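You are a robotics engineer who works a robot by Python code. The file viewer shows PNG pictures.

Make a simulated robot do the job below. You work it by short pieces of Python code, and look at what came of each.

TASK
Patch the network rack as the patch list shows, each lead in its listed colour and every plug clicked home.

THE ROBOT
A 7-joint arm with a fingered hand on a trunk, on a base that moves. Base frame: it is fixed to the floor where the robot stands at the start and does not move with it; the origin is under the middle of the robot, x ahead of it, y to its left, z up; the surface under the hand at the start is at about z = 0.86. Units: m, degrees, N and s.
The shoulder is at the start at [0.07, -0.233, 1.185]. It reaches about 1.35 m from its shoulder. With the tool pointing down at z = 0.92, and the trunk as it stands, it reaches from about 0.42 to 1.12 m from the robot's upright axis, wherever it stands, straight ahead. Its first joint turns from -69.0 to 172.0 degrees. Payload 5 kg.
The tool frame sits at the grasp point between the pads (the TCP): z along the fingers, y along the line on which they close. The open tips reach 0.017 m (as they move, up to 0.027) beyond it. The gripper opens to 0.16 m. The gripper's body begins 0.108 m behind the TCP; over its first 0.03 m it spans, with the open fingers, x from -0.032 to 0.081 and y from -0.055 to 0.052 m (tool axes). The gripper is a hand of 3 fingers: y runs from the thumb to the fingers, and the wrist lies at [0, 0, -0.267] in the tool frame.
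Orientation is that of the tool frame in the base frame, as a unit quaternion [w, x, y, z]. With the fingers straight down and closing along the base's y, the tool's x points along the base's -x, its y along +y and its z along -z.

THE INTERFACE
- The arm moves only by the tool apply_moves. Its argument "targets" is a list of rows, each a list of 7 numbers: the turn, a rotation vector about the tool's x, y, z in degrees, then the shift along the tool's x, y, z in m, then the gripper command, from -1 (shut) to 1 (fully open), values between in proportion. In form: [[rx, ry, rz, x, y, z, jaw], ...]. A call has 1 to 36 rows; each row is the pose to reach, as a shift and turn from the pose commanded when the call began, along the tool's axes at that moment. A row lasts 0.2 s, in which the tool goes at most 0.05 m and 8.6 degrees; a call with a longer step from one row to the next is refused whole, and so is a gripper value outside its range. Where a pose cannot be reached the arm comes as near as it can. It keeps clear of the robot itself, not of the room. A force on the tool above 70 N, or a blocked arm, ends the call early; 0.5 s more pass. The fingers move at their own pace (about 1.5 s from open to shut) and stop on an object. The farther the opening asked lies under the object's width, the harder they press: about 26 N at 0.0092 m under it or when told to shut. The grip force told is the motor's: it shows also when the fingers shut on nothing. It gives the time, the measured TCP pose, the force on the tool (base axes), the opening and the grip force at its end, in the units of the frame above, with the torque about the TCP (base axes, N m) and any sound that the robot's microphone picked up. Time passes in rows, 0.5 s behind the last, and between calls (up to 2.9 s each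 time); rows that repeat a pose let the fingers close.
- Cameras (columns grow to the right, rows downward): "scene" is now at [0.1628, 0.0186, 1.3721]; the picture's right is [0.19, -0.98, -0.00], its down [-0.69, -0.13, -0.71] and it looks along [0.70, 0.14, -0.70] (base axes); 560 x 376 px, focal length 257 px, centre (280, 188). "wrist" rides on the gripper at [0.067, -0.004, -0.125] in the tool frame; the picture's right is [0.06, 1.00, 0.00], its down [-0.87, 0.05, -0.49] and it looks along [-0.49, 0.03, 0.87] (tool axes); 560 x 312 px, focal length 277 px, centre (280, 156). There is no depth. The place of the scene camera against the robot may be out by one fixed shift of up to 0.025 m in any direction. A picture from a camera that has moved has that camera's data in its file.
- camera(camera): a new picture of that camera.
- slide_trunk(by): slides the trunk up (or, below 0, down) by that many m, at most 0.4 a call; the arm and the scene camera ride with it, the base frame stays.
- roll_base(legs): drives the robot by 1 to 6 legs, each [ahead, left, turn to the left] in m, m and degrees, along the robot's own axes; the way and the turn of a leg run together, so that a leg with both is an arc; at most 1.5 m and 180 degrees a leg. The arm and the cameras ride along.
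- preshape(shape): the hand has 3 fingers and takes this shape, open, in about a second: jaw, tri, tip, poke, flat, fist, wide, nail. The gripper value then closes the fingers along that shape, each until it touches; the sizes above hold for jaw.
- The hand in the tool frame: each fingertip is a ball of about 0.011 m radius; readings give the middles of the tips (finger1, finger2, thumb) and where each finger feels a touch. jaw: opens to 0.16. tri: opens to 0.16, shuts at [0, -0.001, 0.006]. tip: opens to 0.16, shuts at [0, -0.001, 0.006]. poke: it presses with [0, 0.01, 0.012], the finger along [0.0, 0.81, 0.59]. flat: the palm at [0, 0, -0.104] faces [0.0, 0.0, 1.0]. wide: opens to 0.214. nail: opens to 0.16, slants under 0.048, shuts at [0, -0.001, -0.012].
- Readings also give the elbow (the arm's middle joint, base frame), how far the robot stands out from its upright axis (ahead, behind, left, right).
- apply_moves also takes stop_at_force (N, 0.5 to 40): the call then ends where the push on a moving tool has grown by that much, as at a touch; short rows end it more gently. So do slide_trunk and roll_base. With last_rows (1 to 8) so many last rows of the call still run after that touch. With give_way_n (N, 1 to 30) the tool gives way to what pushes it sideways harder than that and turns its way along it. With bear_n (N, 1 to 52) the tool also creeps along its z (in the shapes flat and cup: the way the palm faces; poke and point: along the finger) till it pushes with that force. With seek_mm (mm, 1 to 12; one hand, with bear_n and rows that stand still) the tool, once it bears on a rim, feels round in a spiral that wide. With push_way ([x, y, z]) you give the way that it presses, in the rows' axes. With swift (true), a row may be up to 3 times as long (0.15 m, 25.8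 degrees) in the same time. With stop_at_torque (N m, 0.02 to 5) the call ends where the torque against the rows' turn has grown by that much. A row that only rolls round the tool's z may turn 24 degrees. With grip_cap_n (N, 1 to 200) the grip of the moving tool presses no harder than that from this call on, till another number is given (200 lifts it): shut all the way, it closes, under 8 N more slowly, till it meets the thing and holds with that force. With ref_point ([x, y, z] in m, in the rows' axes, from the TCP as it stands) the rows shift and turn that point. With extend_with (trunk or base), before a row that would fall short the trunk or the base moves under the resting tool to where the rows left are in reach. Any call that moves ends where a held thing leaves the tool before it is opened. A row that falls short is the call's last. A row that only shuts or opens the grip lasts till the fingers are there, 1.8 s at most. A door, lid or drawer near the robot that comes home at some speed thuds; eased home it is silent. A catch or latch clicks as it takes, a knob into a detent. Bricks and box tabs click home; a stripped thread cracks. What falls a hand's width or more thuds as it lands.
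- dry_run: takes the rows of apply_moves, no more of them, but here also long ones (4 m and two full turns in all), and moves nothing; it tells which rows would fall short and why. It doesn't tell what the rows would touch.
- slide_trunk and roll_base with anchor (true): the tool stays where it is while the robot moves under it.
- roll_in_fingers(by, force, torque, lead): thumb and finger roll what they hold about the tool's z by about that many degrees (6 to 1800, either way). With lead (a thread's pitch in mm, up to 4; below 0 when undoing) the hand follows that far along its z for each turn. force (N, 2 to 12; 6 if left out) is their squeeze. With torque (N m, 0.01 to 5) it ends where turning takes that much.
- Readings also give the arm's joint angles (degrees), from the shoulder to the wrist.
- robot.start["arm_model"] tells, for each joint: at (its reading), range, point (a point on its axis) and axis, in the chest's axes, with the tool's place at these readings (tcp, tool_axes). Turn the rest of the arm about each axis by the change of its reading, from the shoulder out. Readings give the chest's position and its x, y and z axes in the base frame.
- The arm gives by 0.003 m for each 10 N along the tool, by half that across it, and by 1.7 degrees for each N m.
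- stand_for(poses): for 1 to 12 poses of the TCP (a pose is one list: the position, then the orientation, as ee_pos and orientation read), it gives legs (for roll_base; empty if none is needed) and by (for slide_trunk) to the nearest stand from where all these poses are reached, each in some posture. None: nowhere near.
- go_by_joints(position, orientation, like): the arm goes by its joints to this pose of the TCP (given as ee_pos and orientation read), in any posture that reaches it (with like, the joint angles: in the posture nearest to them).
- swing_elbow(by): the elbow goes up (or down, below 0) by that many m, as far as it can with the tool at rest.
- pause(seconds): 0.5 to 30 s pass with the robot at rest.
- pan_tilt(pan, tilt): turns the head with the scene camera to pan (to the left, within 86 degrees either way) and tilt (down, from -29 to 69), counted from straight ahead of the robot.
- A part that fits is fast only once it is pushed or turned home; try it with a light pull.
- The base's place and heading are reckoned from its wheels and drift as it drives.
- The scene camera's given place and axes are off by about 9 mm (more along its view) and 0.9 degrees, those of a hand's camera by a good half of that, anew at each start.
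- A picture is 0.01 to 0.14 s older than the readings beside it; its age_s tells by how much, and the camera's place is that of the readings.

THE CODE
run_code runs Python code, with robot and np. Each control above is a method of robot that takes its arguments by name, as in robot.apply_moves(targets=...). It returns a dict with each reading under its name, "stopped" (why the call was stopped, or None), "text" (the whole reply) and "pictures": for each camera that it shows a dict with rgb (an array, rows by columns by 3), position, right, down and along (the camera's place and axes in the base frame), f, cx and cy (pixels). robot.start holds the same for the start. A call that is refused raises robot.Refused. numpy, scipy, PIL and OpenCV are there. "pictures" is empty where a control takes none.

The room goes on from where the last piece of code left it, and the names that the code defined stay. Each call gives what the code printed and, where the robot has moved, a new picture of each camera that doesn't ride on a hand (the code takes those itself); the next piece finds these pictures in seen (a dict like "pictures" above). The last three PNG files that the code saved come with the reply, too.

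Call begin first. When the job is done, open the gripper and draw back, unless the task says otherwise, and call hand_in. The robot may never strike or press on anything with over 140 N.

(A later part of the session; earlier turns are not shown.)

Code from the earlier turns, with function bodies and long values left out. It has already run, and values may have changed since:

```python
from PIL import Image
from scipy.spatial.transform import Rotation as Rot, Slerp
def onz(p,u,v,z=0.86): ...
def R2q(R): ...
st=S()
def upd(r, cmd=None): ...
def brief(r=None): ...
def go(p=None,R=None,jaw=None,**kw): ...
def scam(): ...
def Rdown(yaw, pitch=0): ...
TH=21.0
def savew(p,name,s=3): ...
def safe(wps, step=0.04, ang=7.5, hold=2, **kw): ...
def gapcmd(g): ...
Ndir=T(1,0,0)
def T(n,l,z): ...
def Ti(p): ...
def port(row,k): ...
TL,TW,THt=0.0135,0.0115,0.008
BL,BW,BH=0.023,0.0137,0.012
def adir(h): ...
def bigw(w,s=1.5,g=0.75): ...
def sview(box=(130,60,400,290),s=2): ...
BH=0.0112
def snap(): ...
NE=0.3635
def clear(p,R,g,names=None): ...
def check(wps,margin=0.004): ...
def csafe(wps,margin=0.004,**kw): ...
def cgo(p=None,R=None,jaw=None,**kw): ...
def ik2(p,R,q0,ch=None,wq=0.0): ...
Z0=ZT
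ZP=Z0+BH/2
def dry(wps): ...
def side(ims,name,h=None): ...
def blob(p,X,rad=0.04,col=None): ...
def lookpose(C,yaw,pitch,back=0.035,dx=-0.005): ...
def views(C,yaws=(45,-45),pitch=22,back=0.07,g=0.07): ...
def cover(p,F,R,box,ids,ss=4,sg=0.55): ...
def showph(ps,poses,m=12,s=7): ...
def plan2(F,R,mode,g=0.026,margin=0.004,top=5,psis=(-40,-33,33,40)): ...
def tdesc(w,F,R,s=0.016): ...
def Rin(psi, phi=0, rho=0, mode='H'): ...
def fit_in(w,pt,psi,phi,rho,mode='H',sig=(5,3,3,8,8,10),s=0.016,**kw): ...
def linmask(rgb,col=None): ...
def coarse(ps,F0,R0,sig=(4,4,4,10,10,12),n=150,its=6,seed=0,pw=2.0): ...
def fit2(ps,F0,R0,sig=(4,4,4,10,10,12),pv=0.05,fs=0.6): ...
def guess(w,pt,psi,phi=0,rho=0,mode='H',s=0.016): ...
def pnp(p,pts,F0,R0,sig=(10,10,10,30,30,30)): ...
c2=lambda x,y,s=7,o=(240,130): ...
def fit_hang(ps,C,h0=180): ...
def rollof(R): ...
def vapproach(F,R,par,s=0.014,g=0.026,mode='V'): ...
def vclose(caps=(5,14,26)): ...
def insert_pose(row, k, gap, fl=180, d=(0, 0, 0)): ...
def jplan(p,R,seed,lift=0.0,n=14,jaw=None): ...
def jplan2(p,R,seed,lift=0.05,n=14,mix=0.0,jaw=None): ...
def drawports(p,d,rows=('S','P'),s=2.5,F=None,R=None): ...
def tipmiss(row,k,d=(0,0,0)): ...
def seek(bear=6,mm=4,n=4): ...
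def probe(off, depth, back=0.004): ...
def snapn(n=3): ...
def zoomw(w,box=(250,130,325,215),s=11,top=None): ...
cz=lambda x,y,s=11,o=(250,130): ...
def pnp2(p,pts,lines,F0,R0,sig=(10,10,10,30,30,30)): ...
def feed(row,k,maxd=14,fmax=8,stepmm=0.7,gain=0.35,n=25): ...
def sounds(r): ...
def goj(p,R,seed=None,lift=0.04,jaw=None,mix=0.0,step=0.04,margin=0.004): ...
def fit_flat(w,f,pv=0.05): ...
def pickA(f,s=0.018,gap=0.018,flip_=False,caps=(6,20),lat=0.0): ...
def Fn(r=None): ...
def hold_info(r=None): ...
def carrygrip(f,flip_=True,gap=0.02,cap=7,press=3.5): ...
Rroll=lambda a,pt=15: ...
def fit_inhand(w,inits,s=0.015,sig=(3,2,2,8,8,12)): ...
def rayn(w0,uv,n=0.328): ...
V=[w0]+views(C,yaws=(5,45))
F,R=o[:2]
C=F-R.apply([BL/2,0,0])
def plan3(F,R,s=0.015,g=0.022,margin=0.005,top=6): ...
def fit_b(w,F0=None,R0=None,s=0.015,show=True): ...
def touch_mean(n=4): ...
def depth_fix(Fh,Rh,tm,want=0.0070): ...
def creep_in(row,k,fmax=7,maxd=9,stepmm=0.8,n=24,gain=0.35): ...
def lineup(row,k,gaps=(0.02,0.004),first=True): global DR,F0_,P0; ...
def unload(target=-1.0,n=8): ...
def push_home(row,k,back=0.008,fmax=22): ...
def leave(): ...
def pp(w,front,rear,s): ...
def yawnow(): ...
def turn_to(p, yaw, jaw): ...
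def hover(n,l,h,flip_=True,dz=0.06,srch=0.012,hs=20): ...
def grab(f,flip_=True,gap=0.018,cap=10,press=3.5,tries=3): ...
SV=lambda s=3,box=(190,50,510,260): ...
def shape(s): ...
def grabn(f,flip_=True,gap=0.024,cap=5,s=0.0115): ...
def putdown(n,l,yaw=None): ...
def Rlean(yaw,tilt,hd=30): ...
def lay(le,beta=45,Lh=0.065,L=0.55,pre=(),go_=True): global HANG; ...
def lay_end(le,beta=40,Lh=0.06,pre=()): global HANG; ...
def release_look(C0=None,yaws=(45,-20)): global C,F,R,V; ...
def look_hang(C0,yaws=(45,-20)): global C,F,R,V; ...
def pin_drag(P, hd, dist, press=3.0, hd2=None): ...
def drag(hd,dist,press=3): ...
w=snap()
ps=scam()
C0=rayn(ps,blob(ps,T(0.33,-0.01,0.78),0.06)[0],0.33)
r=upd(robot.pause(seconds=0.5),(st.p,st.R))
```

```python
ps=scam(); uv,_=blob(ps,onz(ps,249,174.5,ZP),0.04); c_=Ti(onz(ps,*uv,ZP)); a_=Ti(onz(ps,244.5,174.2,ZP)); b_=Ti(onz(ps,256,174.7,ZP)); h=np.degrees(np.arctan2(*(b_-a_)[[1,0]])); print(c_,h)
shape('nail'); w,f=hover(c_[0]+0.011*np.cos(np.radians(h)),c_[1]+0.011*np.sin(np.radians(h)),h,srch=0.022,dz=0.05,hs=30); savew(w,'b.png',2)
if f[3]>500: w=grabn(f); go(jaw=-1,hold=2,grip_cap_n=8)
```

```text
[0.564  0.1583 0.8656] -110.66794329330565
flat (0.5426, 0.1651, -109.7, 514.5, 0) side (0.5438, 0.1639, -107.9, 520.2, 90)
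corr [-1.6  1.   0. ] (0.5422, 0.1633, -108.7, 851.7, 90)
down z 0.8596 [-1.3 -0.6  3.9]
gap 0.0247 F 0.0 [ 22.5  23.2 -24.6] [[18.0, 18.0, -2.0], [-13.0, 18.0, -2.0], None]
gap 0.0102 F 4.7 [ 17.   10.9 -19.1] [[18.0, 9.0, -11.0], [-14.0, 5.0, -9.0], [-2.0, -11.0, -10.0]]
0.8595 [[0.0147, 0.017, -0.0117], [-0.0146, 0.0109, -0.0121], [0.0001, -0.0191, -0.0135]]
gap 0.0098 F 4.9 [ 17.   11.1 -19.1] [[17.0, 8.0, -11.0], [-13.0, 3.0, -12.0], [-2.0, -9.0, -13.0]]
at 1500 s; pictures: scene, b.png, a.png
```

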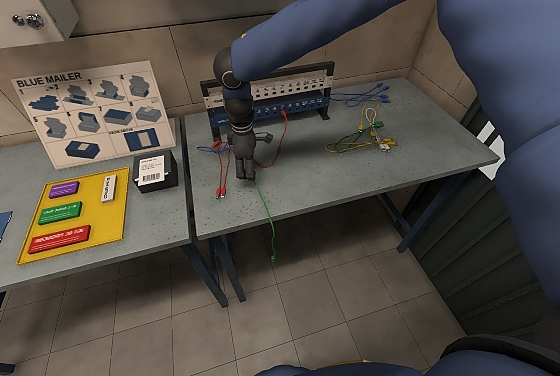

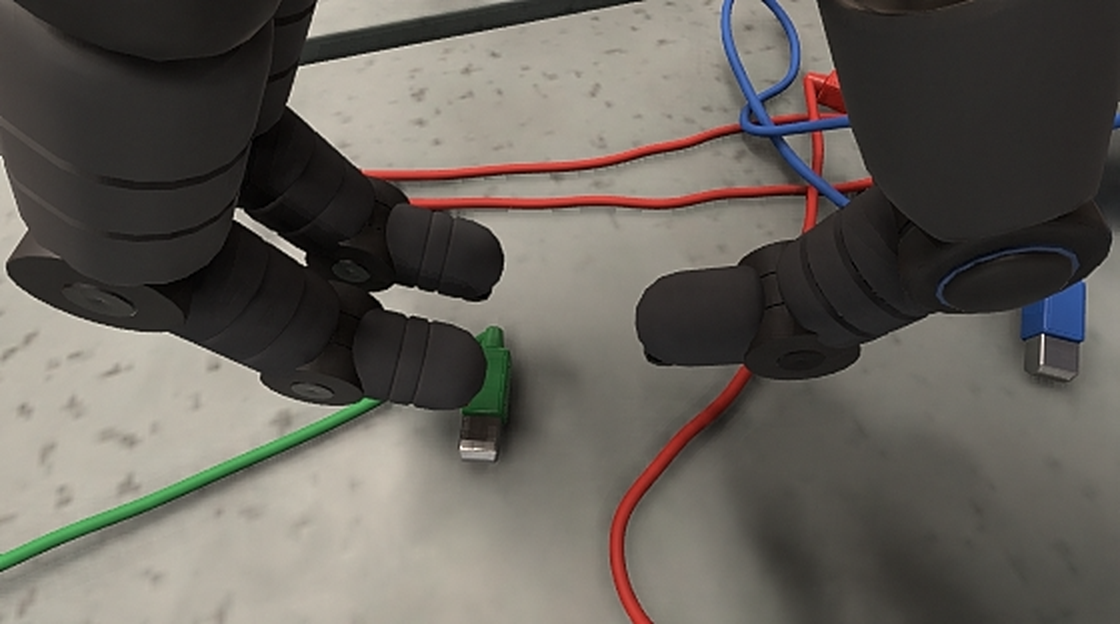

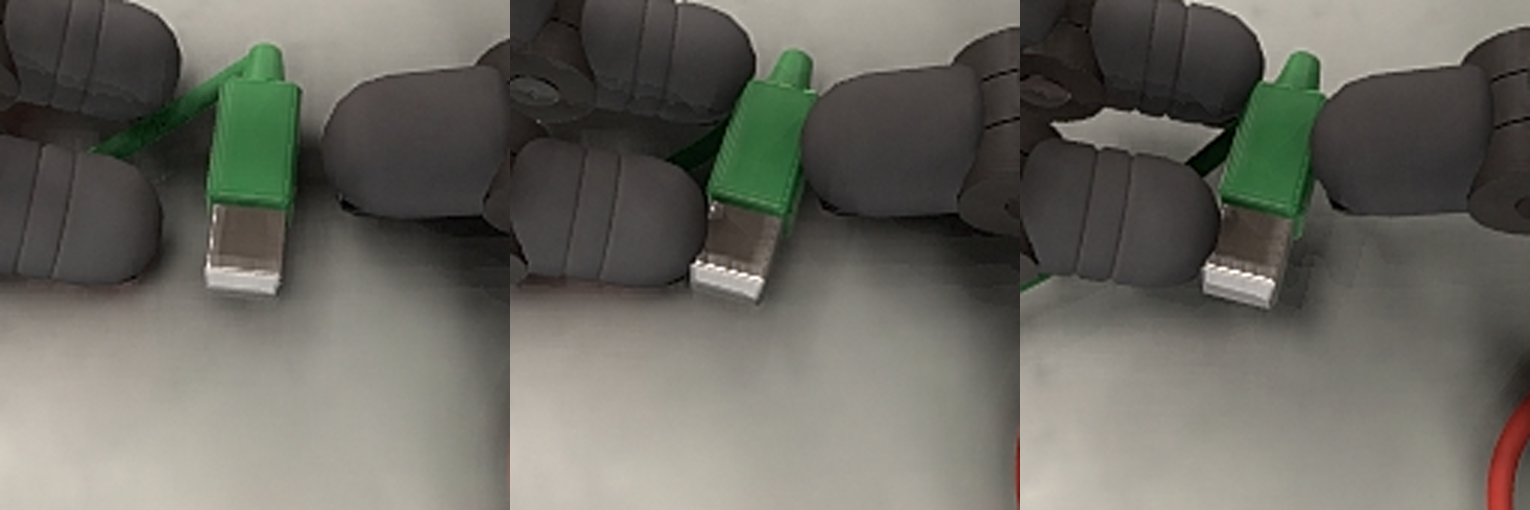

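```python
def Rxz(x,z):
    z=np.array(z,float); z/=np.linalg.norm(z); x=np.array(x,float); x=x-z*(x@z); x/=np.linalg.norm(x); return Rot.from_matrix(np.stack([x,np.cross(z,x),z],1))
UP=np.array([0,0,1.])
def side_lay_wp(le,beta=35,Lh=0.06,top=1.49,Ls=0.455):
    d=adir(180-beta); zz=adir(90-beta); E=T(NE,le,0); S=E-d*Ls
    Rp=lambda a,dn=0: Rxz(UP*np.cos(np.radians(a))+d*np.sin(np.radians(a)),zz-UP*np.tan(np.radians(dn)))
    off=0.018 if st.r['shape']=='nail' else 0
    top_=[(S+UP*top,Rp(0,15),-1)]
    down=[(S+UP*1.43+d*0.0,Rp(0,15),-1),(S+d*0.04+UP*1.385,Rp(0,10),-1),(S+d*0.25+UP*1.17,Rp(15,5),-1),(E-d*0.02+UP*0.98,Rp(45),-1),(E+d*Lh+UP*0.90+zz*off,Rp(75),-1),(E+d*Lh+UP*0.872+zz*off,Rp(90),-1)]
    return top_,down,E+d*0.04+UP*0.80
top_,down,HANG=side_lay_wp(0.07); print(st.r['joint angles'])
pre=[(T(0.58,0.13,1.0),st.R,-1),(T(0.63,0.05,1.2),Rlean(0,15,50),-1),(T(0.67,-0.05,1.36),Rlean(-70,40,55),-1),(T(0.69,-0.12,1.46),Rlean(-115,60,55),-1)]
print(dry(pre+top_+down)[:300],check(pre+top_+down))
```

```text
[102.5, 23.6, -125.2, 99.5, -58.4, 6.1, 3.3]
every row is in reach
fingertips at the last pose, as now bent (base frame): [[0.216, 0.187, 0.886], [0.245, 0.18, 0.882], [0.23, 0.182, 0.851]] (0.0169, 'table', 0)
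at 1500 s; pictures: scene
```

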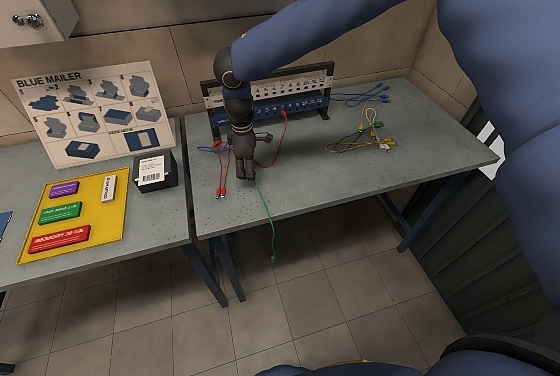

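```python
pre=[(T(0.53,0.12,1.0),st.R,-1),(T(0.52,0.08,1.2),Rlean(0,15,50),-1),(T(0.52,0.04,1.38),Rlean(-70,40,55),-1),(T(0.55,0.0,1.50),Rlean(-115,60,55),-1)]
t=dry(pre+top_+down); print(t[:100])
if t.startswith('every'):
    safe(pre,step=0.03); hold_info(); safe(top_,step=0.02,hold=8); a=sview((200,0,460,220),2.5)
    safe(down[:3],step=0.015); b=sview((200,0,460,220),2.5); safe(down[3:],step=0.02,hold=3); hold_info(); w=snap(); side([a,b],'b.png'); side([bigw(w),SV(2.2)],'a.png')
```

```text
every row is in reach
fingertips at the last pose, as now bent (base frame): [[0.216, 0.187, 0.886],
gap 0.0083 F 8.1 [ 16.1  11.6 -17.3] [[16.0, 7.0, -11.0], [-13.0, 4.0, -11.0], [-2.0, -10.0, -12.0]]
gap 0.0078 F 7.9 [ 16.2  10.5 -17.3] [[15.0, 7.0, -11.0], [-12.0, 4.0, -11.0], [-2.0, -9.0, -12.0]]
at 1542 s; pictures: scene, b.png, a.png
```

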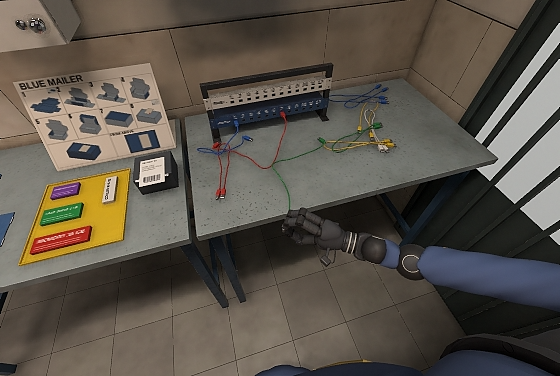

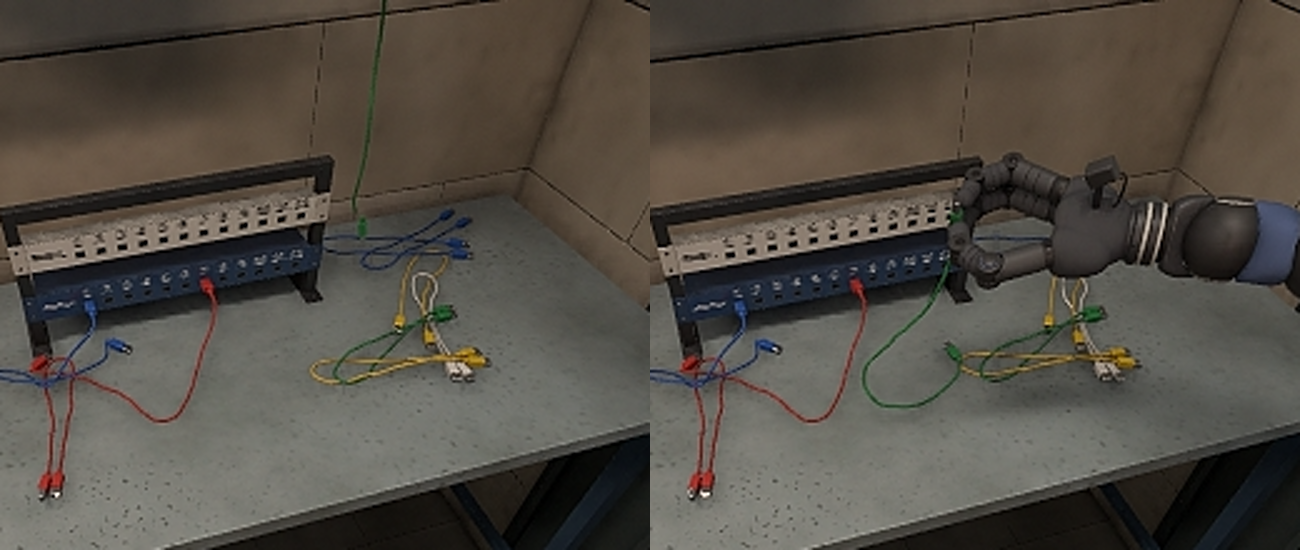

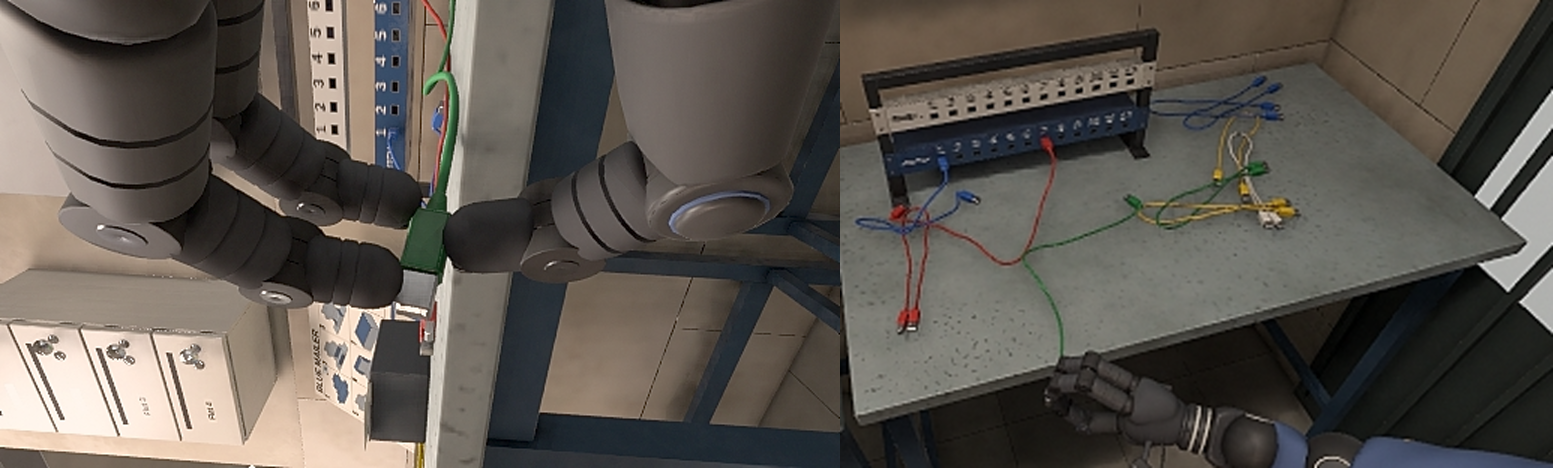

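```python
def side_release():
    go(jaw=gapcmd(0.05),hold=3); go(jaw=gapcmd(0.10),hold=4); a=sview((220,110,380,280),3)
    go(st.p-Ndir*0.02-st.R.apply([0,0,0.04]),step=0.012,hold=2); b=sview((220,110,380,280),3)
    upd(robot.pause(seconds=2),(st.p,st.R)); c=sview((220,110,380,280),3); side([a,b,c],'b.png')
side_release()
```

```text
at 1552 s; pictures: scene, b.png
```

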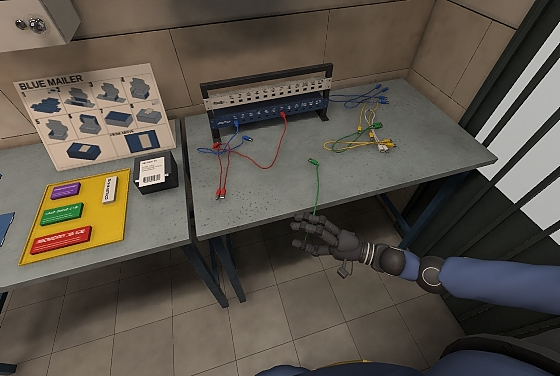

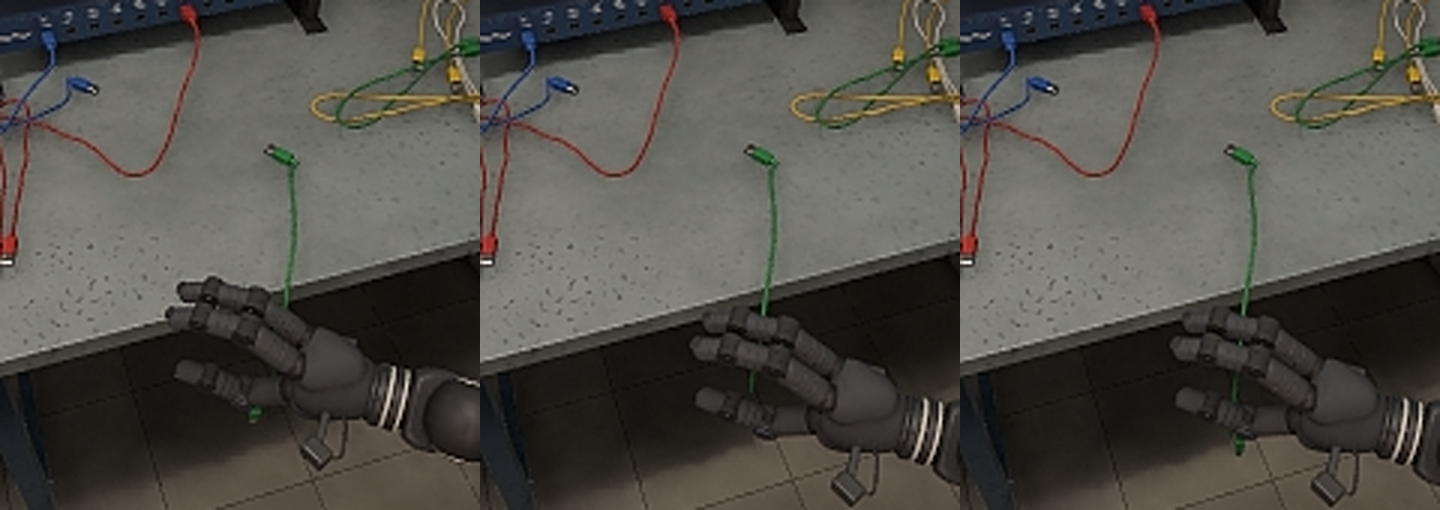

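```python
csafe([(T(0.22,-0.02,0.93),Rlean(-20,60,55),gapcmd(0.06)),(T(0.30,-0.06,1.02),Rlean(10,25,55),gapcmd(0.04)),(T(0.50,-0.08,0.98),Rdown(TH+40),gapcmd(0.04))])
def scene_plug(rear,tip):
    ps=scam(); a_=Ti(onz(ps,*rear,ZP)); b_=Ti(onz(ps,*tip,ZP)); h=np.degrees(np.arctan2(*(b_-a_)[[1,0]])); c_=a_+(b_-a_)*0.68; return c_[0],c_[1],h
w=snap(); savew(w,'b.png',2); print(st.r['joint angles'])
```

```text
[-53.9, 141.1, 29.2, 111.3, -47.8, 13.4, 23.4]
at 1563 s; pictures: scene, b.png
```

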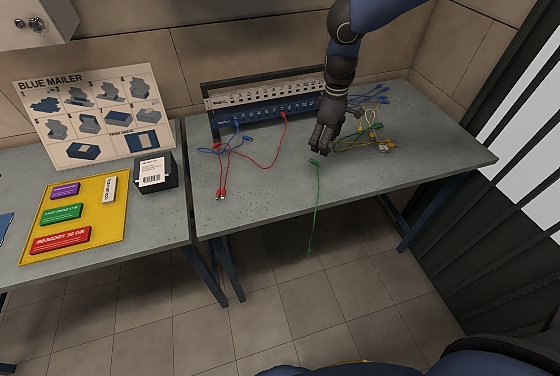

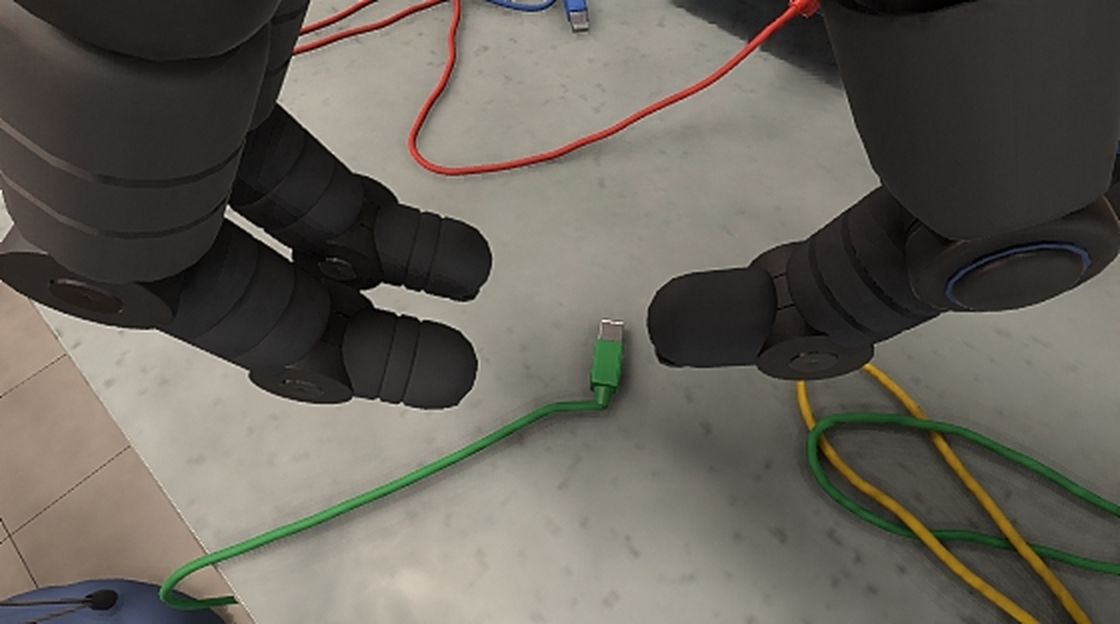

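```python
g=pp(w,(609,345),(603,388),2); print(g)
def rebranch(p=None,yaw=20,like=None):
    p=T(0.45,-0.05,1.14) if p is None else p; R=Rdown(TH+yaw); cgo(p,R); q,e,_=ik2(p,R,np.array(like or [105,55,-125,105,-68,10,50],float))
    r=upd(robot.go_by_joints(position=[float(x) for x in p],orientation=[float(x) for x in R2q(R)],like=[float(x) for x in q])); brief(); print(Ti(r['elbow']))
rebranch(); w,f=hover(*g,flip_=False,dz=0.05); w=grabn(f,flip_=False); go(jaw=-1,hold=2,grip_cap_n=8)
```

```text
(np.float64(0.5524), np.float64(-0.0589), np.float64(33.8))
t 1579.6 p [0.4115, 0.0824, 1.1398] F [0.4, -0.1, 0.0] M [0.01, 0.01, -0.01] gap 0.0395 gf 0.1 J [-35.9, 143.5, 26.9, 119.7, -49.8, 24.3, 49.2] stop None ['stops so far: 1']
[ 0.1536 -0.2803  1.7288]
flat (0.552, -0.0585, 33.1, 951.3, 0) side (0.551, -0.0587, 33.9, 850.2, 90)
corr [2.  1.7 0. ] (0.5522, -0.0587, 34.7, 1142.7, 0)
Traceback (most recent call last):
  File "code194", line 5, in <module>
    rebranch(); w,f=hover(*g,flip_=False,dz=0.05); w=grabn(f,flip_=False); go(jaw=-1,hold=2,grip_cap_n=8)
                                                     ~~~~~^^^^^^^^^^^^^^^
  File "code173", line 7, in grabn
    lower(Z0+0.006,Z0-0.005,2.5); w1=snap(); print('down z %.4f'%st.pm[2],Fn().round(1)); hold_info()
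    ~~~~~^^^^^^^^^^^^^^^^^^^^^^^
  File "code44", line 6, in lower
    return touchdown(z_stop-z_min,fmin)
  File "code39", line 9, in touchdown
    if r['mean force'][2]>fmin or r['stopped']: return True
       ~^^^^^^^^^^^^^^
KeyError: 'mean force'
at 1589 s; pictures: scene
```

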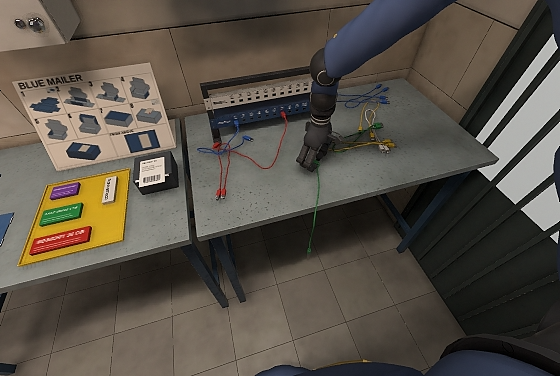

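```python
print(st.r['text']); w=snap(); side([bigw(w)],'a.png')
```

```text
clock: 1588.9
ee_pos: [0.5049, 0.1012, 0.8637]
orientation: [0.0, -0.452, 0.892, 0.001]
force: [-0.1, -0.5, 0.8]
moment: [0.01, 0.0, 0.02]
finger_gap: 0.0246
gripper_force: 0.1
shape: nail
fingertips: [[0.0152, 0.0216, -0.013], [-0.015, 0.0224, -0.0125], [-0.0002, -0.024, -0.0131]]
joint angles: [-66.3, 146.5, 28.8, 101.4, -40.3, 10.7, 29.9]
elbow: [0.3512, -0.1577, 1.5383]
out of reach, approached as far as the arm can: row 1 (row 1: joint 1, 2 at its end (1 is at the shoulder); short by 0.003 m and 0.0 degrees)
joints allow a turn about the tool's z of: [140.0, -200.0]
trunk travel left (down, up): [-0.766, 0.174]
robot x, y, heading: [-0.3274, 0.1408, 21.7]
stands out: [0.818, 0.28, 0.28, 0.634]
chest position: [-0.3213, 0.1377, 1.3768]
chest axes: [[0.929, 0.37, -0.0048], [-0.37, 0.929, 0.0042], [0.006, -0.0021, 1.0]]
head pan, tilt: [-18.1, 50.1]
stops so far: 1
at 1589 s; pictures: a.png
```

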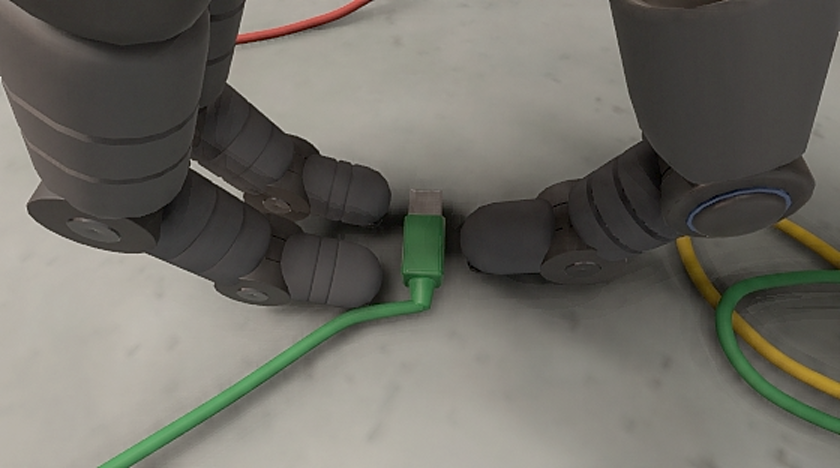

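```python
upd(st.r); go(T(0.5,-0.06,1.0)); p=T(0.48,-0.2,1.08); R_=Rdown(TH+20); q,e,pts=ik2(p,R_,np.array([105,65,-125,105,-68,10,40],float)); print(q.round(),e,Ti(pts[3]))
try:
    r=upd(robot.go_by_joints(position=[float(x) for x in p],orientation=[float(x) for x in R2q(R_)],like=[float(x) for x in q])); print(r['text'])
except robot.Refused as ex: print('refused',ex)
```

```text
[ 125.   59. -131.  108.  -75.   13.   25.] 2.184465647625542e-05 [ 0.1311 -0.4313  1.5345]
clock: 1605.5
ee_pos: [0.4932, -0.0481, 1.0795]
orientation: [-0.001, -0.351, 0.936, 0.003]
force: [0.3, -0.8, -0.7]
moment: [0.03, 0.0, 0.0]
finger_gap: 0.0246
gripper_force: 0.1
shape: nail
fingertips: [[0.0152, 0.0216, -0.013], [-0.015, 0.0224, -0.0125], [-0.0002, -0.024, -0.0131]]
joint angles: [126.1, 59.1, -131.8, 108.5, -75.0, 13.6, 25.2]
elbow: [0.2444, -0.3857, 1.5419]
trunk travel left (down, up): [-0.766, 0.174]
robot x, y, heading: [-0.3274, 0.1408, 21.7]
stands out: [0.752, 0.28, 0.28, 0.808]
chest position: [-0.3213, 0.1346, 1.3772]
chest axes: [[0.929, 0.37, -0.0038], [-0.37, 0.929, 0.0053], [0.0055, -0.0035, 1.0]]
head pan, tilt: [-18.1, 50.1]
stops so far: 1
at 1606 s; pictures: scene
```

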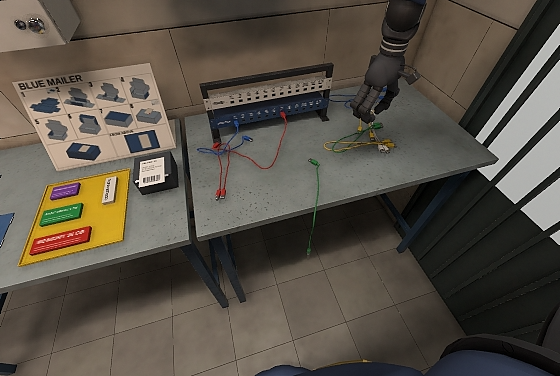

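```python
def touchdown(maxd=0.008,fmin=1.5):
    for k in range(int(maxd/0.001)):
        r=go(st.p-[0,0,0.001],hold=2)
        if 'mean force' not in r and not r['stopped']: raise RuntimeError(r['text'])
        if r['stopped'] or r['mean force'][2]>fmin: return True
    return False
w,f=hover(*f[:3],flip_=False,dz=0.05,srch=0.006,hs=0); w=grabn(f,flip_=False); go(jaw=-1,hold=2,grip_cap_n=8)
safe([(T(0.56,-0.10,0.94),Rdown(TH+15),-1),(T(0.58,-0.20,0.97),Rdown(TH+0),-1),(T(0.66,-0.20,1.0),Rdown(TH+0),-1)],step=0.015,hold=3); a=sview((220,100,400,280),3)
ps=scam(); C0=rayn(ps,blob(ps,T(0.33,-0.19,0.72),0.12)[0],0.33); print(Ti(C0)); side([a],'b.png'); hold_info()
```

```text
flat (0.5526, -0.0583, 33.3, 964.7, 0) side (0.5514, -0.0584, 34.6, 862.7, 90)
corr [-2.  -0.8  0. ] (0.5515, -0.0584, 34.4, 1201.7, 0)
down z 0.8585 [-0.9 -0.2  4.6]
gap 0.0238 F 0.2 [ 21.8  22.  -24.7] [[13.0, 18.0, -1.0], [-15.0, 18.0, -1.0], [-0.0, -23.0, -0.0]]
gap 0.0095 F 5.4 [ 13.2  15.2 -18.1] [[14.0, 7.0, -9.0], [-14.0, 8.0, -9.0], [1.0, -10.0, -11.0]]
0.8584 [[0.0154, 0.0132, -0.0119], [-0.015, 0.0152, -0.012], [0.0, -0.0181, -0.0136]]
gap 0.0094 F 5.6 [ 13.9  13.9 -18.1] [[13.0, 4.0, -12.0], [-13.0, 6.0, -13.0], [1.0, -7.0, -13.0]]
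[ 0.33   -0.1686  0.7143]
gap 0.0084 F 7.9 [ 12.5  13.9 -18.1] [[14.0, 5.0, -12.0], [-13.0, 6.0, -12.0], [0.0, -8.0, -13.0]]
at 1633 s; pictures: scene, a.png, b.png
```

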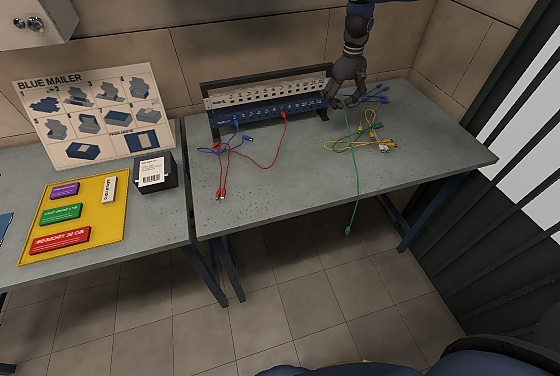

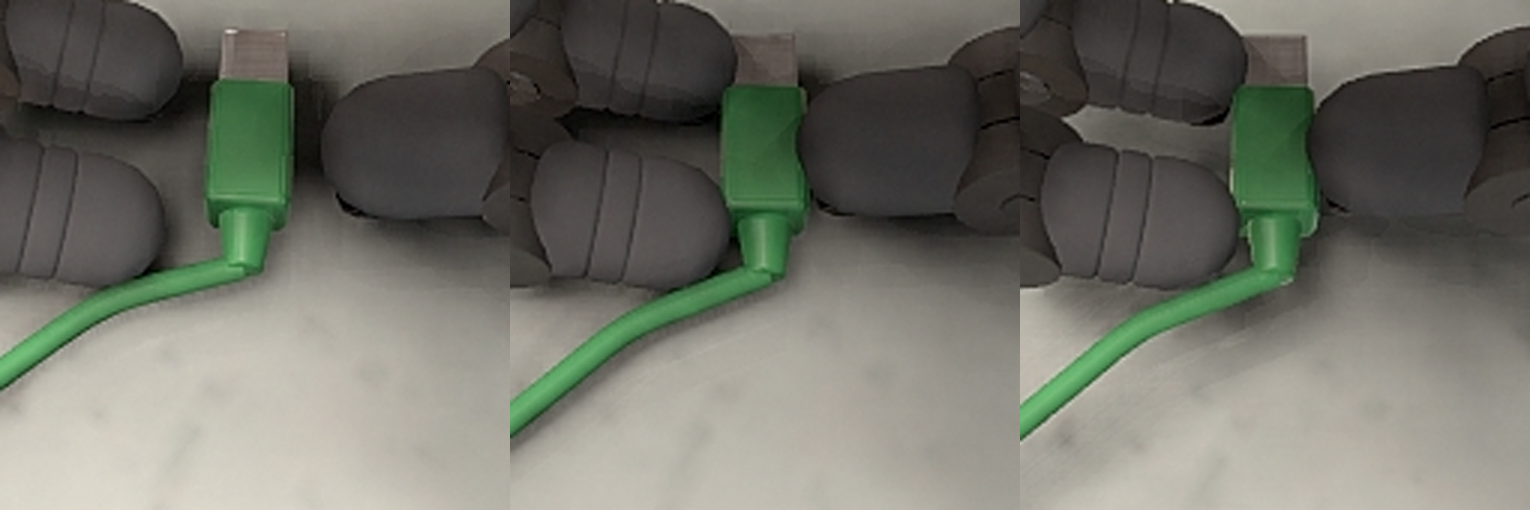

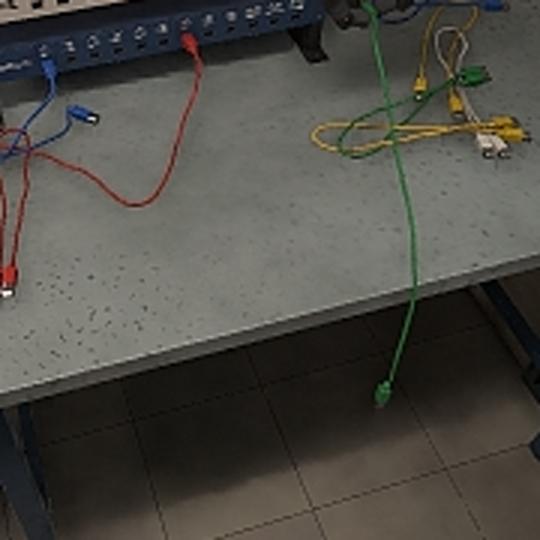

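```python
print(Ti(onz(scam(),247,139,ZP)))
safe([(T(0.68,-0.08,0.99),Rdown(TH+15),-1),(T(0.675,0.07,0.93),Rdown(TH+35),-1),(T(0.675,0.07,0.885),Rdown(TH+35),-1)],step=0.012,hold=3); w=snap()
ps=scam(); C0=rayn(ps,blob(ps,T(0.33,-0.15,0.77),0.10)[0],0.33); print(Ti(C0)); side([bigw(w),sview((220,100,400,280),3)],'b.png')
```

```text
[0.7674 0.1175 0.8656]
[ 0.33   -0.1651  0.7318]
at 1645 s; pictures: scene, b.png
```

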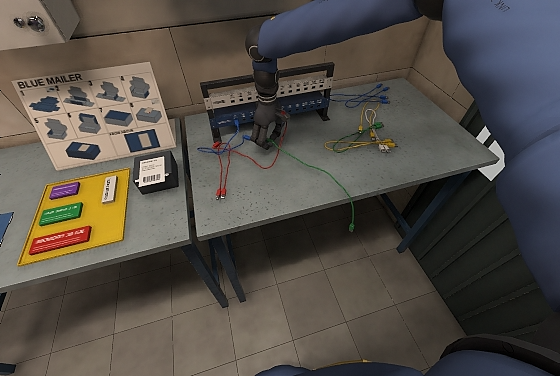

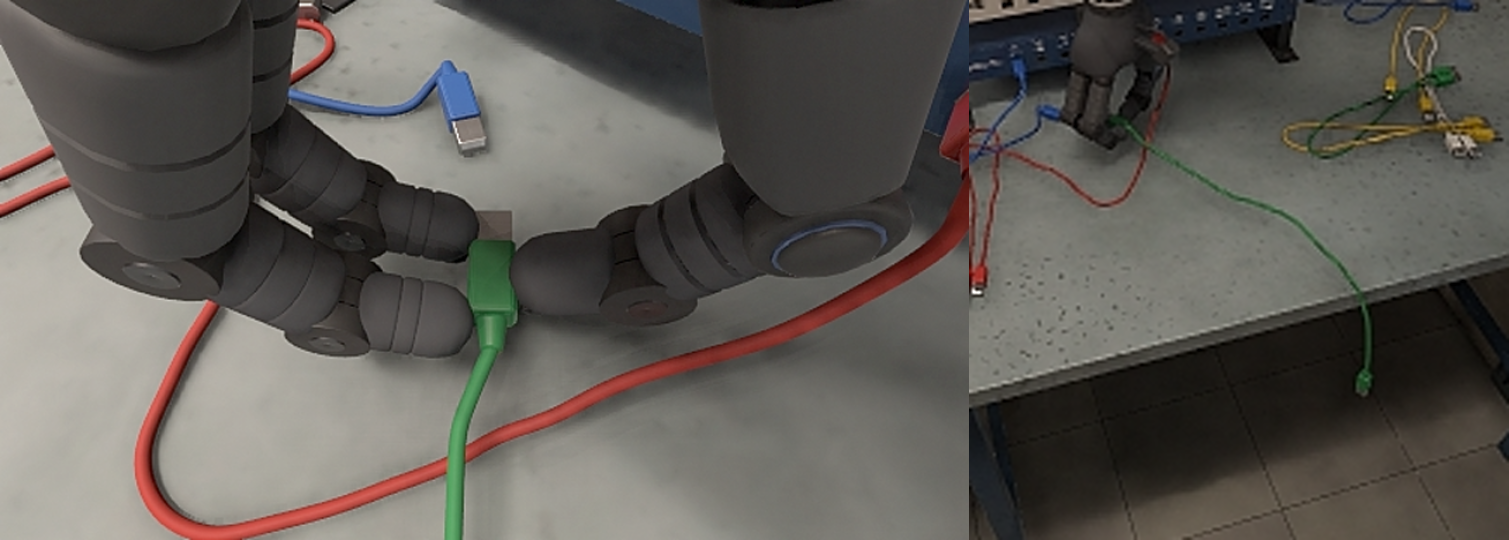

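```python
safe([(T(0.698,0.098,0.88),Rdown(TH+28),-1)],step=0.01); go(T(0.698,0.098,Z0+0.0005),step=0.004,stop_at_force=3,hold=1); go(jaw=gapcmd(0.024),hold=5); a=sview((220,100,400,280),3)
go(st.p+[0,0,0.05]-Ndir*0.005,step=0.02); go(st.p+[0,0,0.05]-Ndir*0.08); shape('jaw')
ps=scam(); C0=rayn(ps,blob(ps,T(0.33,-0.15,0.77),0.10)[0],0.33); print(Ti(C0)); side([a,sview((220,100,400,280),3)],'b.png')
def look_hang(C0,yaws=(45,-20),show=True):
    global C,V,F,R
    b=0.10
    while clear(*lookpose(C0,10,25,b,0.0),0.08)[0]<0.015: b+=0.01
    p,R0=lookpose(C0,10,25,b,0.0); csafe([(T(min(Ti(p)[0],0.31),Ti(p)[1],max(0.93,p[2])),R0,gapcmd(0.08)),(p,R0,gapcmd(0.08))],hold=3); w0=snap(); uv,sz=blob(w0,C0,0.055); C=rayn(w0,uv); print('C',Ti(C),round(sz,1))
    if sz<3: side([bigw(w0)],'a.png'); raise RuntimeError('no plug seen')
    V=[w0]+views(C,yaws=yaws,pitch=27); o=fit_hang(V,C); F,R=o[:2]; C=F-R.apply([BL/2,0,0])
    side(showph(V,o[4])+[bigw(V[0])],'a.png',400); return plan3(F,R,s=0.0135,top=4)
out=look_hang(C0)
```

```text
[ 0.33   -0.0549  0.8373]
Traceback (most recent call last):
  File "code199", line 12, in <module>
    out=look_hang(C0)
  File "code199", line 8, in look_hang
    p,R0=lookpose(C0,10,25,b,0.0); csafe([(T(min(Ti(p)[0],0.31),Ti(p)[1],max(0.93,p[2])),R0,gapcmd(0.08)),(p,R0,gapcmd(0.08))],hold=3); w0=snap(); uv,sz=blob(w0,C0,0.055); C=rayn(w0,uv); print('C',Ti(C),round(sz,1))
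                                   ~~~~~^^^^^^^^^^^^^^^^^^^^^^^^^^^^^^^^^^^^^^^^^^^^^^^^^^^^^^^^^^^^^^^^^^^^^^^^^^^^^^^^^^^^^^^^^^^^^^
  File "code62", line 42, in csafe
    return safe(wps,**kw)
  File "code11", line 15, in safe
    d=st.pm-st.p; upd(r); raise RuntimeError('fell short %s\n%s'%(d,r['text']))
                          ^^^^^^^^^^^^^^^^^^^^^^^^^^^^^^^^^^^^^^^^^^^^^^^^^^^^^
RuntimeError: fell short [0.0112 0.0112 0.0027]
clock: 1657.9
ee_pos: [0.2761, 0.0244, 0.9306]
orientation: [0.203, -0.265, 0.941, 0.054]
force: [-0.5, 0.7, -0.2]
moment: [-0.02, -0.02, 0.0]
finger_gap: 0.0801
gripper_force: 0.1
shape: jaw
fingertips: [[0.0154, 0.0498, 0.0054], [-0.0153, 0.0495, 0.006], [-0.001, -0.0515, 0.0057]]
joint angles: [99.2, 71.5, -121.3, 144.4, -59.6, -37.2, 53.2]
elbow: [0.2081, -0.4596, 1.3874]
out of reach, approached as far as the arm can: row 2 (row 2: joint 4 at its end (1 is at the shoulder); short by 0.017 m and 1.0 degrees)
joints allow a turn about the tool's z of: [120.0, -220.0]
trunk travel left (down, up): [-0.763, 0.177]
robot x, y, heading: [-0.3273, 0.1409, 21.7]
stands out: [0.548, 0.28, 0.28, 0.847]
chest position: [-0.3226, 0.1366, 1.3713]
chest axes: [[0.929, 0.37, -0.0034], [-0.37, 0.929, 0.0048], [0.0049, -0.0032, 1.0]]
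head pan, tilt: [-18.1, 50.1]
stops so far: 1
at 1658 s; pictures: scene, b.png
```

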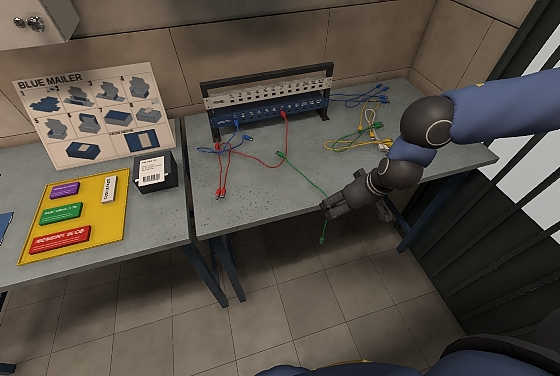

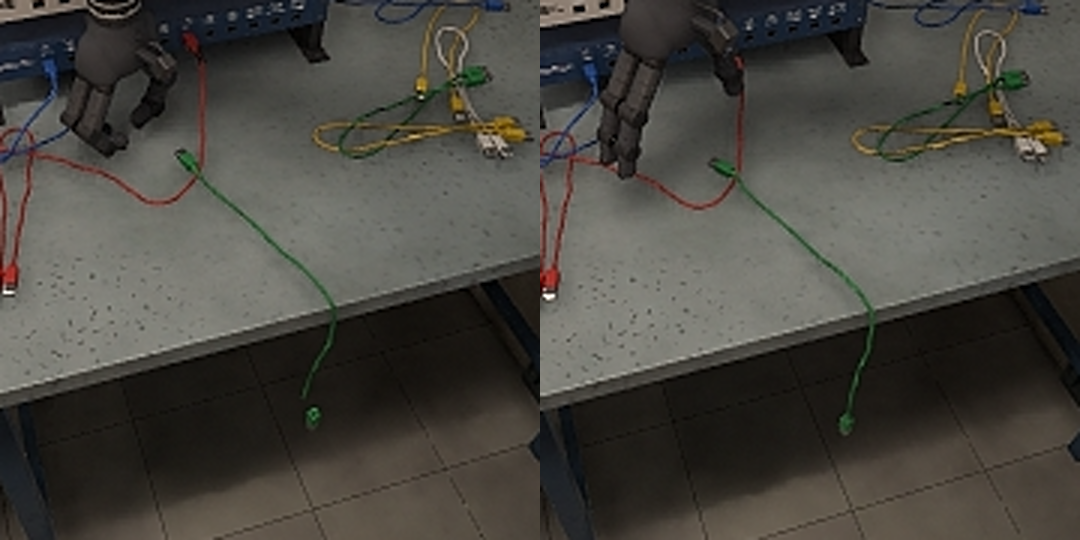

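```python
csafe([(T(0.40,-0.04,1.0),Rdown(TH+20,10),gapcmd(0.05)),(T(0.56,0.02,0.98),Rdown(TH+35),gapcmd(0.05))]); shape('nail'); go(jaw=gapcmd(0.045),hold=3); w=snap(); savew(w,'b.png',2)
```

```text
at 1668 s; pictures: scene, b.png
```

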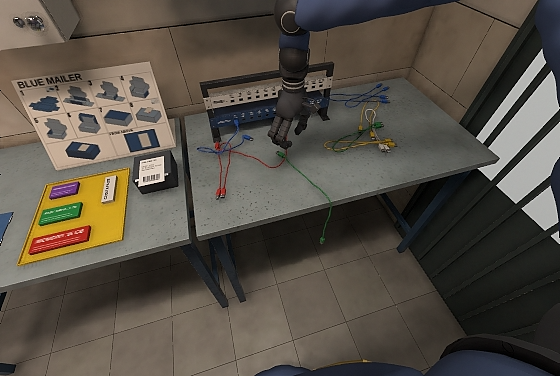

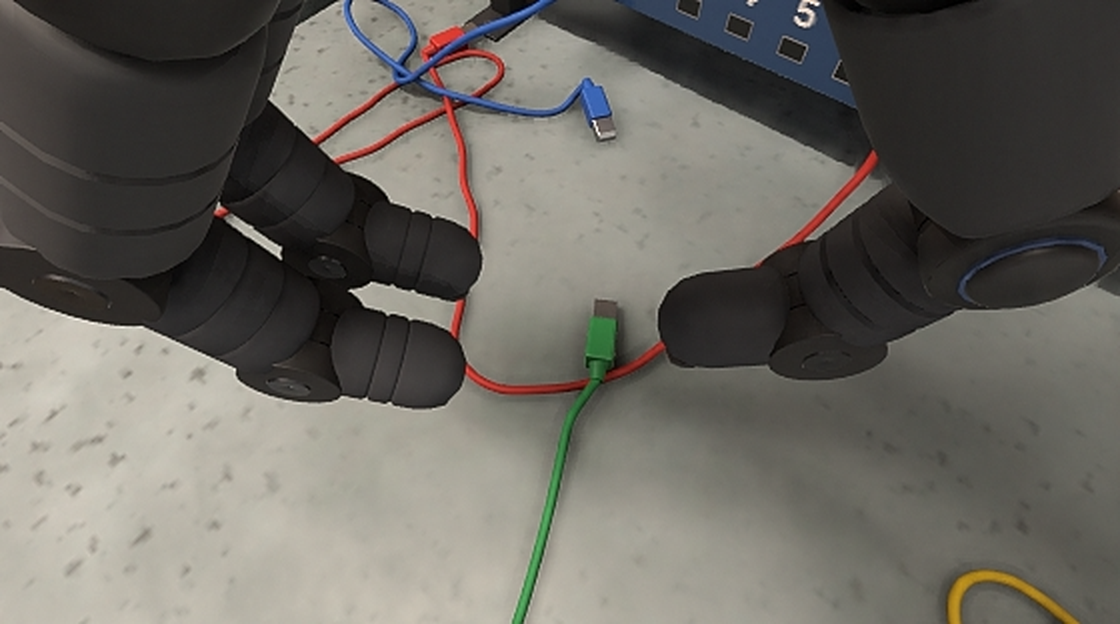

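```python
import time, inspect
print({k:v for k,v in st.r.items() if k not in('text','pictures')})
w=snap(); side([bigw(w,2)],'a.png')
```

```text
{'stopped': None, 'clock': 1667.9, 'ee_pos': [0.4893, 0.1884, 0.9795], 'orientation': [-0.001, -0.468, 0.883, 0.002], 'force': [1.2, -0.5, 0.0], 'mean force': [0.13, 0.05, 0.04], 'moment': [0.05, -0.01, 0.0], 'finger_gap': 0.0465, 'gripper_force': 0.1, 'shape': 'nail', 'fingertips': [[0.0153, 0.0327, -0.0107], [-0.0148, 0.0332, -0.0117], [0.0004, -0.0357, -0.0133]], 'joint angles': [105.1, 40.0, -116.7, 101.5, -71.1, 7.9, 25.9], 'elbow': [0.3589, -0.1992, 1.4765], "joints allow a turn about the tool's z of": [150.0, -200.0], 'trunk travel left (down, up)': [-0.763, 0.177], 'robot x, y, heading': [-0.3274, 0.1408, 21.7], 'stands out': [0.841, 0.28, 0.28, 0.671], 'chest position': [-0.3202, 0.1358, 1.3727], 'chest axes': [[0.929, 0.37, -0.0049], [-0.37, 0.929, 0.0041], [0.006, -0.002, 1.0]], 'head pan, tilt': [-18.1, 50.1], 'stops so far': 1}
at 1668 s; pictures: a.png
```

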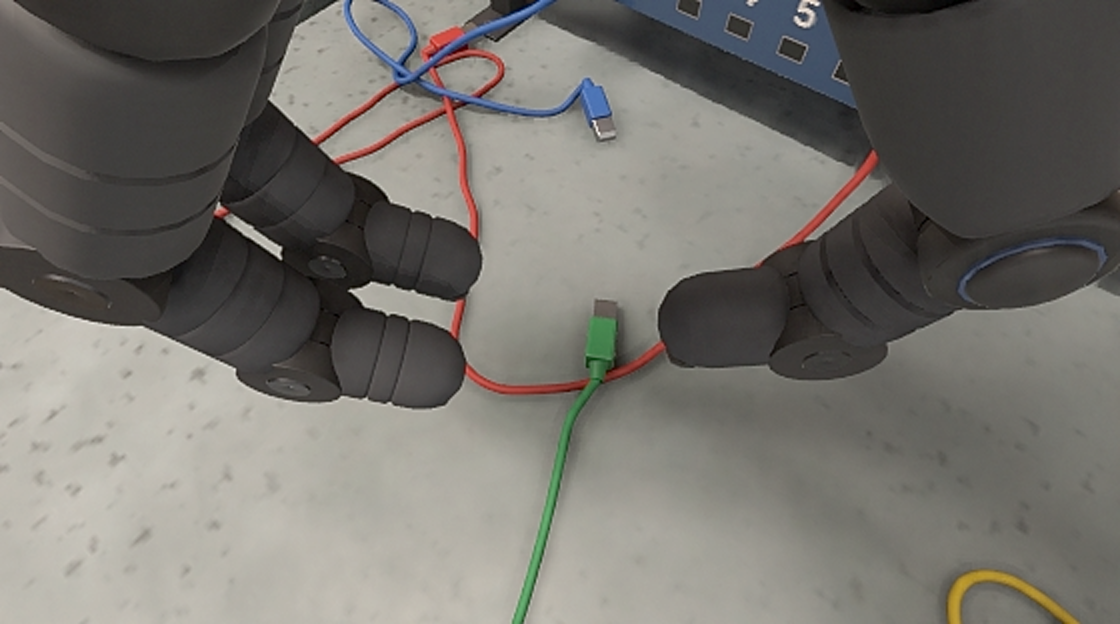

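```python
print([round(Ti(port('S',k))[1],3) for k in range(1,13)], BL,BW,BH,TL)
n_,l_,h_=pp(w,(604,318),(600,362),2); print(n_,l_,h_)
w,f=hover(n_,l_,h_,flip_=False,dz=0.05); print(f); side([bigw(w,2)],'a.png')
```

```text
[np.float64(0.172), np.float64(0.142), np.float64(0.111), np.float64(0.08), np.float64(0.049), np.float64(0.018), np.float64(-0.012), np.float64(-0.043), np.float64(-0.074), np.float64(-0.105), np.float64(-0.136), np.float64(-0.166)] 0.023 0.0137 0.0112 0.0135
0.6255 0.0489 31.6
flat (0.6227, 0.0475, 30.3, 1046.5, 0) side (0.6218, 0.0472, 30.6, 931.7, 90)
(0.6227, 0.0475, 30.3, 1046.5, 0)
at 1669 s; pictures: scene, a.png
```

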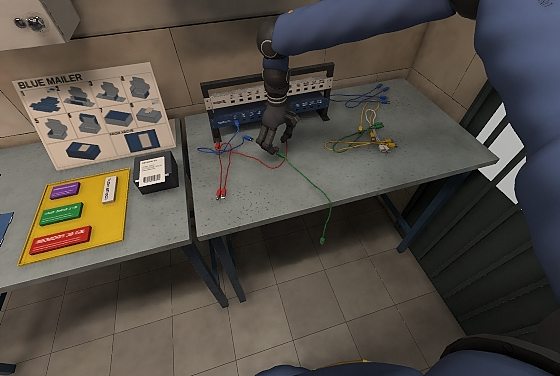

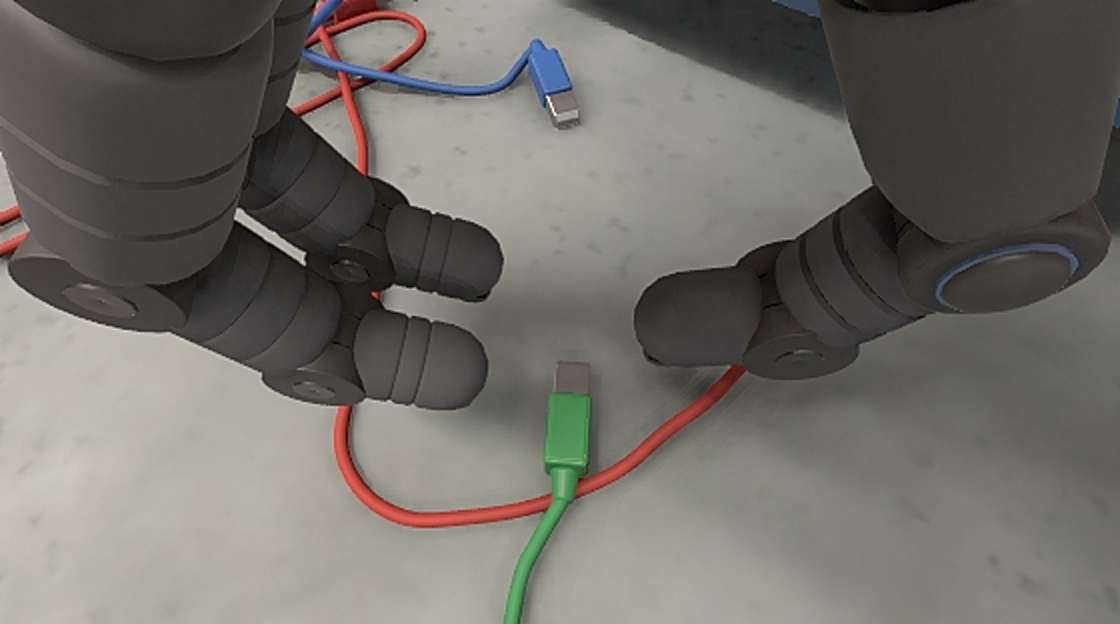

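```python
w=grabn(f,flip_=False,gap=0.022,cap=5,s=0.006); print(st.r['fingertips'])
```

```text
corr [ 1.7 -0.   0. ] (0.6219, 0.0472, 30.0, 1283.3, 0)
down z 0.8597 [ 1.2 -0.3  2.8]
gap 0.0222 F 0.1 [ 21.8  20.7 -21.5] []
gap 0.0084 F 4.9 [ 14.8  14.3 -18.3] [[14.0, 5.0, -12.0], [-14.0, 5.0, -9.0], [-0.0, -8.0, -13.0]]
0.8595 [[0.0148, 0.0148, -0.0119], [-0.0145, 0.0143, -0.0108], [-0.0001, -0.0183, -0.0131]]
gap 0.0086 F 5.1 [ 14.8  14.3 -18.3] [[15.0, 4.0, -12.0], [-14.0, 4.0, -10.0], [-0.0, -7.0, -12.0]]
[[0.0148, 0.0148, -0.0119], [-0.0145, 0.0143, -0.0108], [-0.0001, -0.0183, -0.0131]]
at 1685 s; pictures: scene, a.png
```

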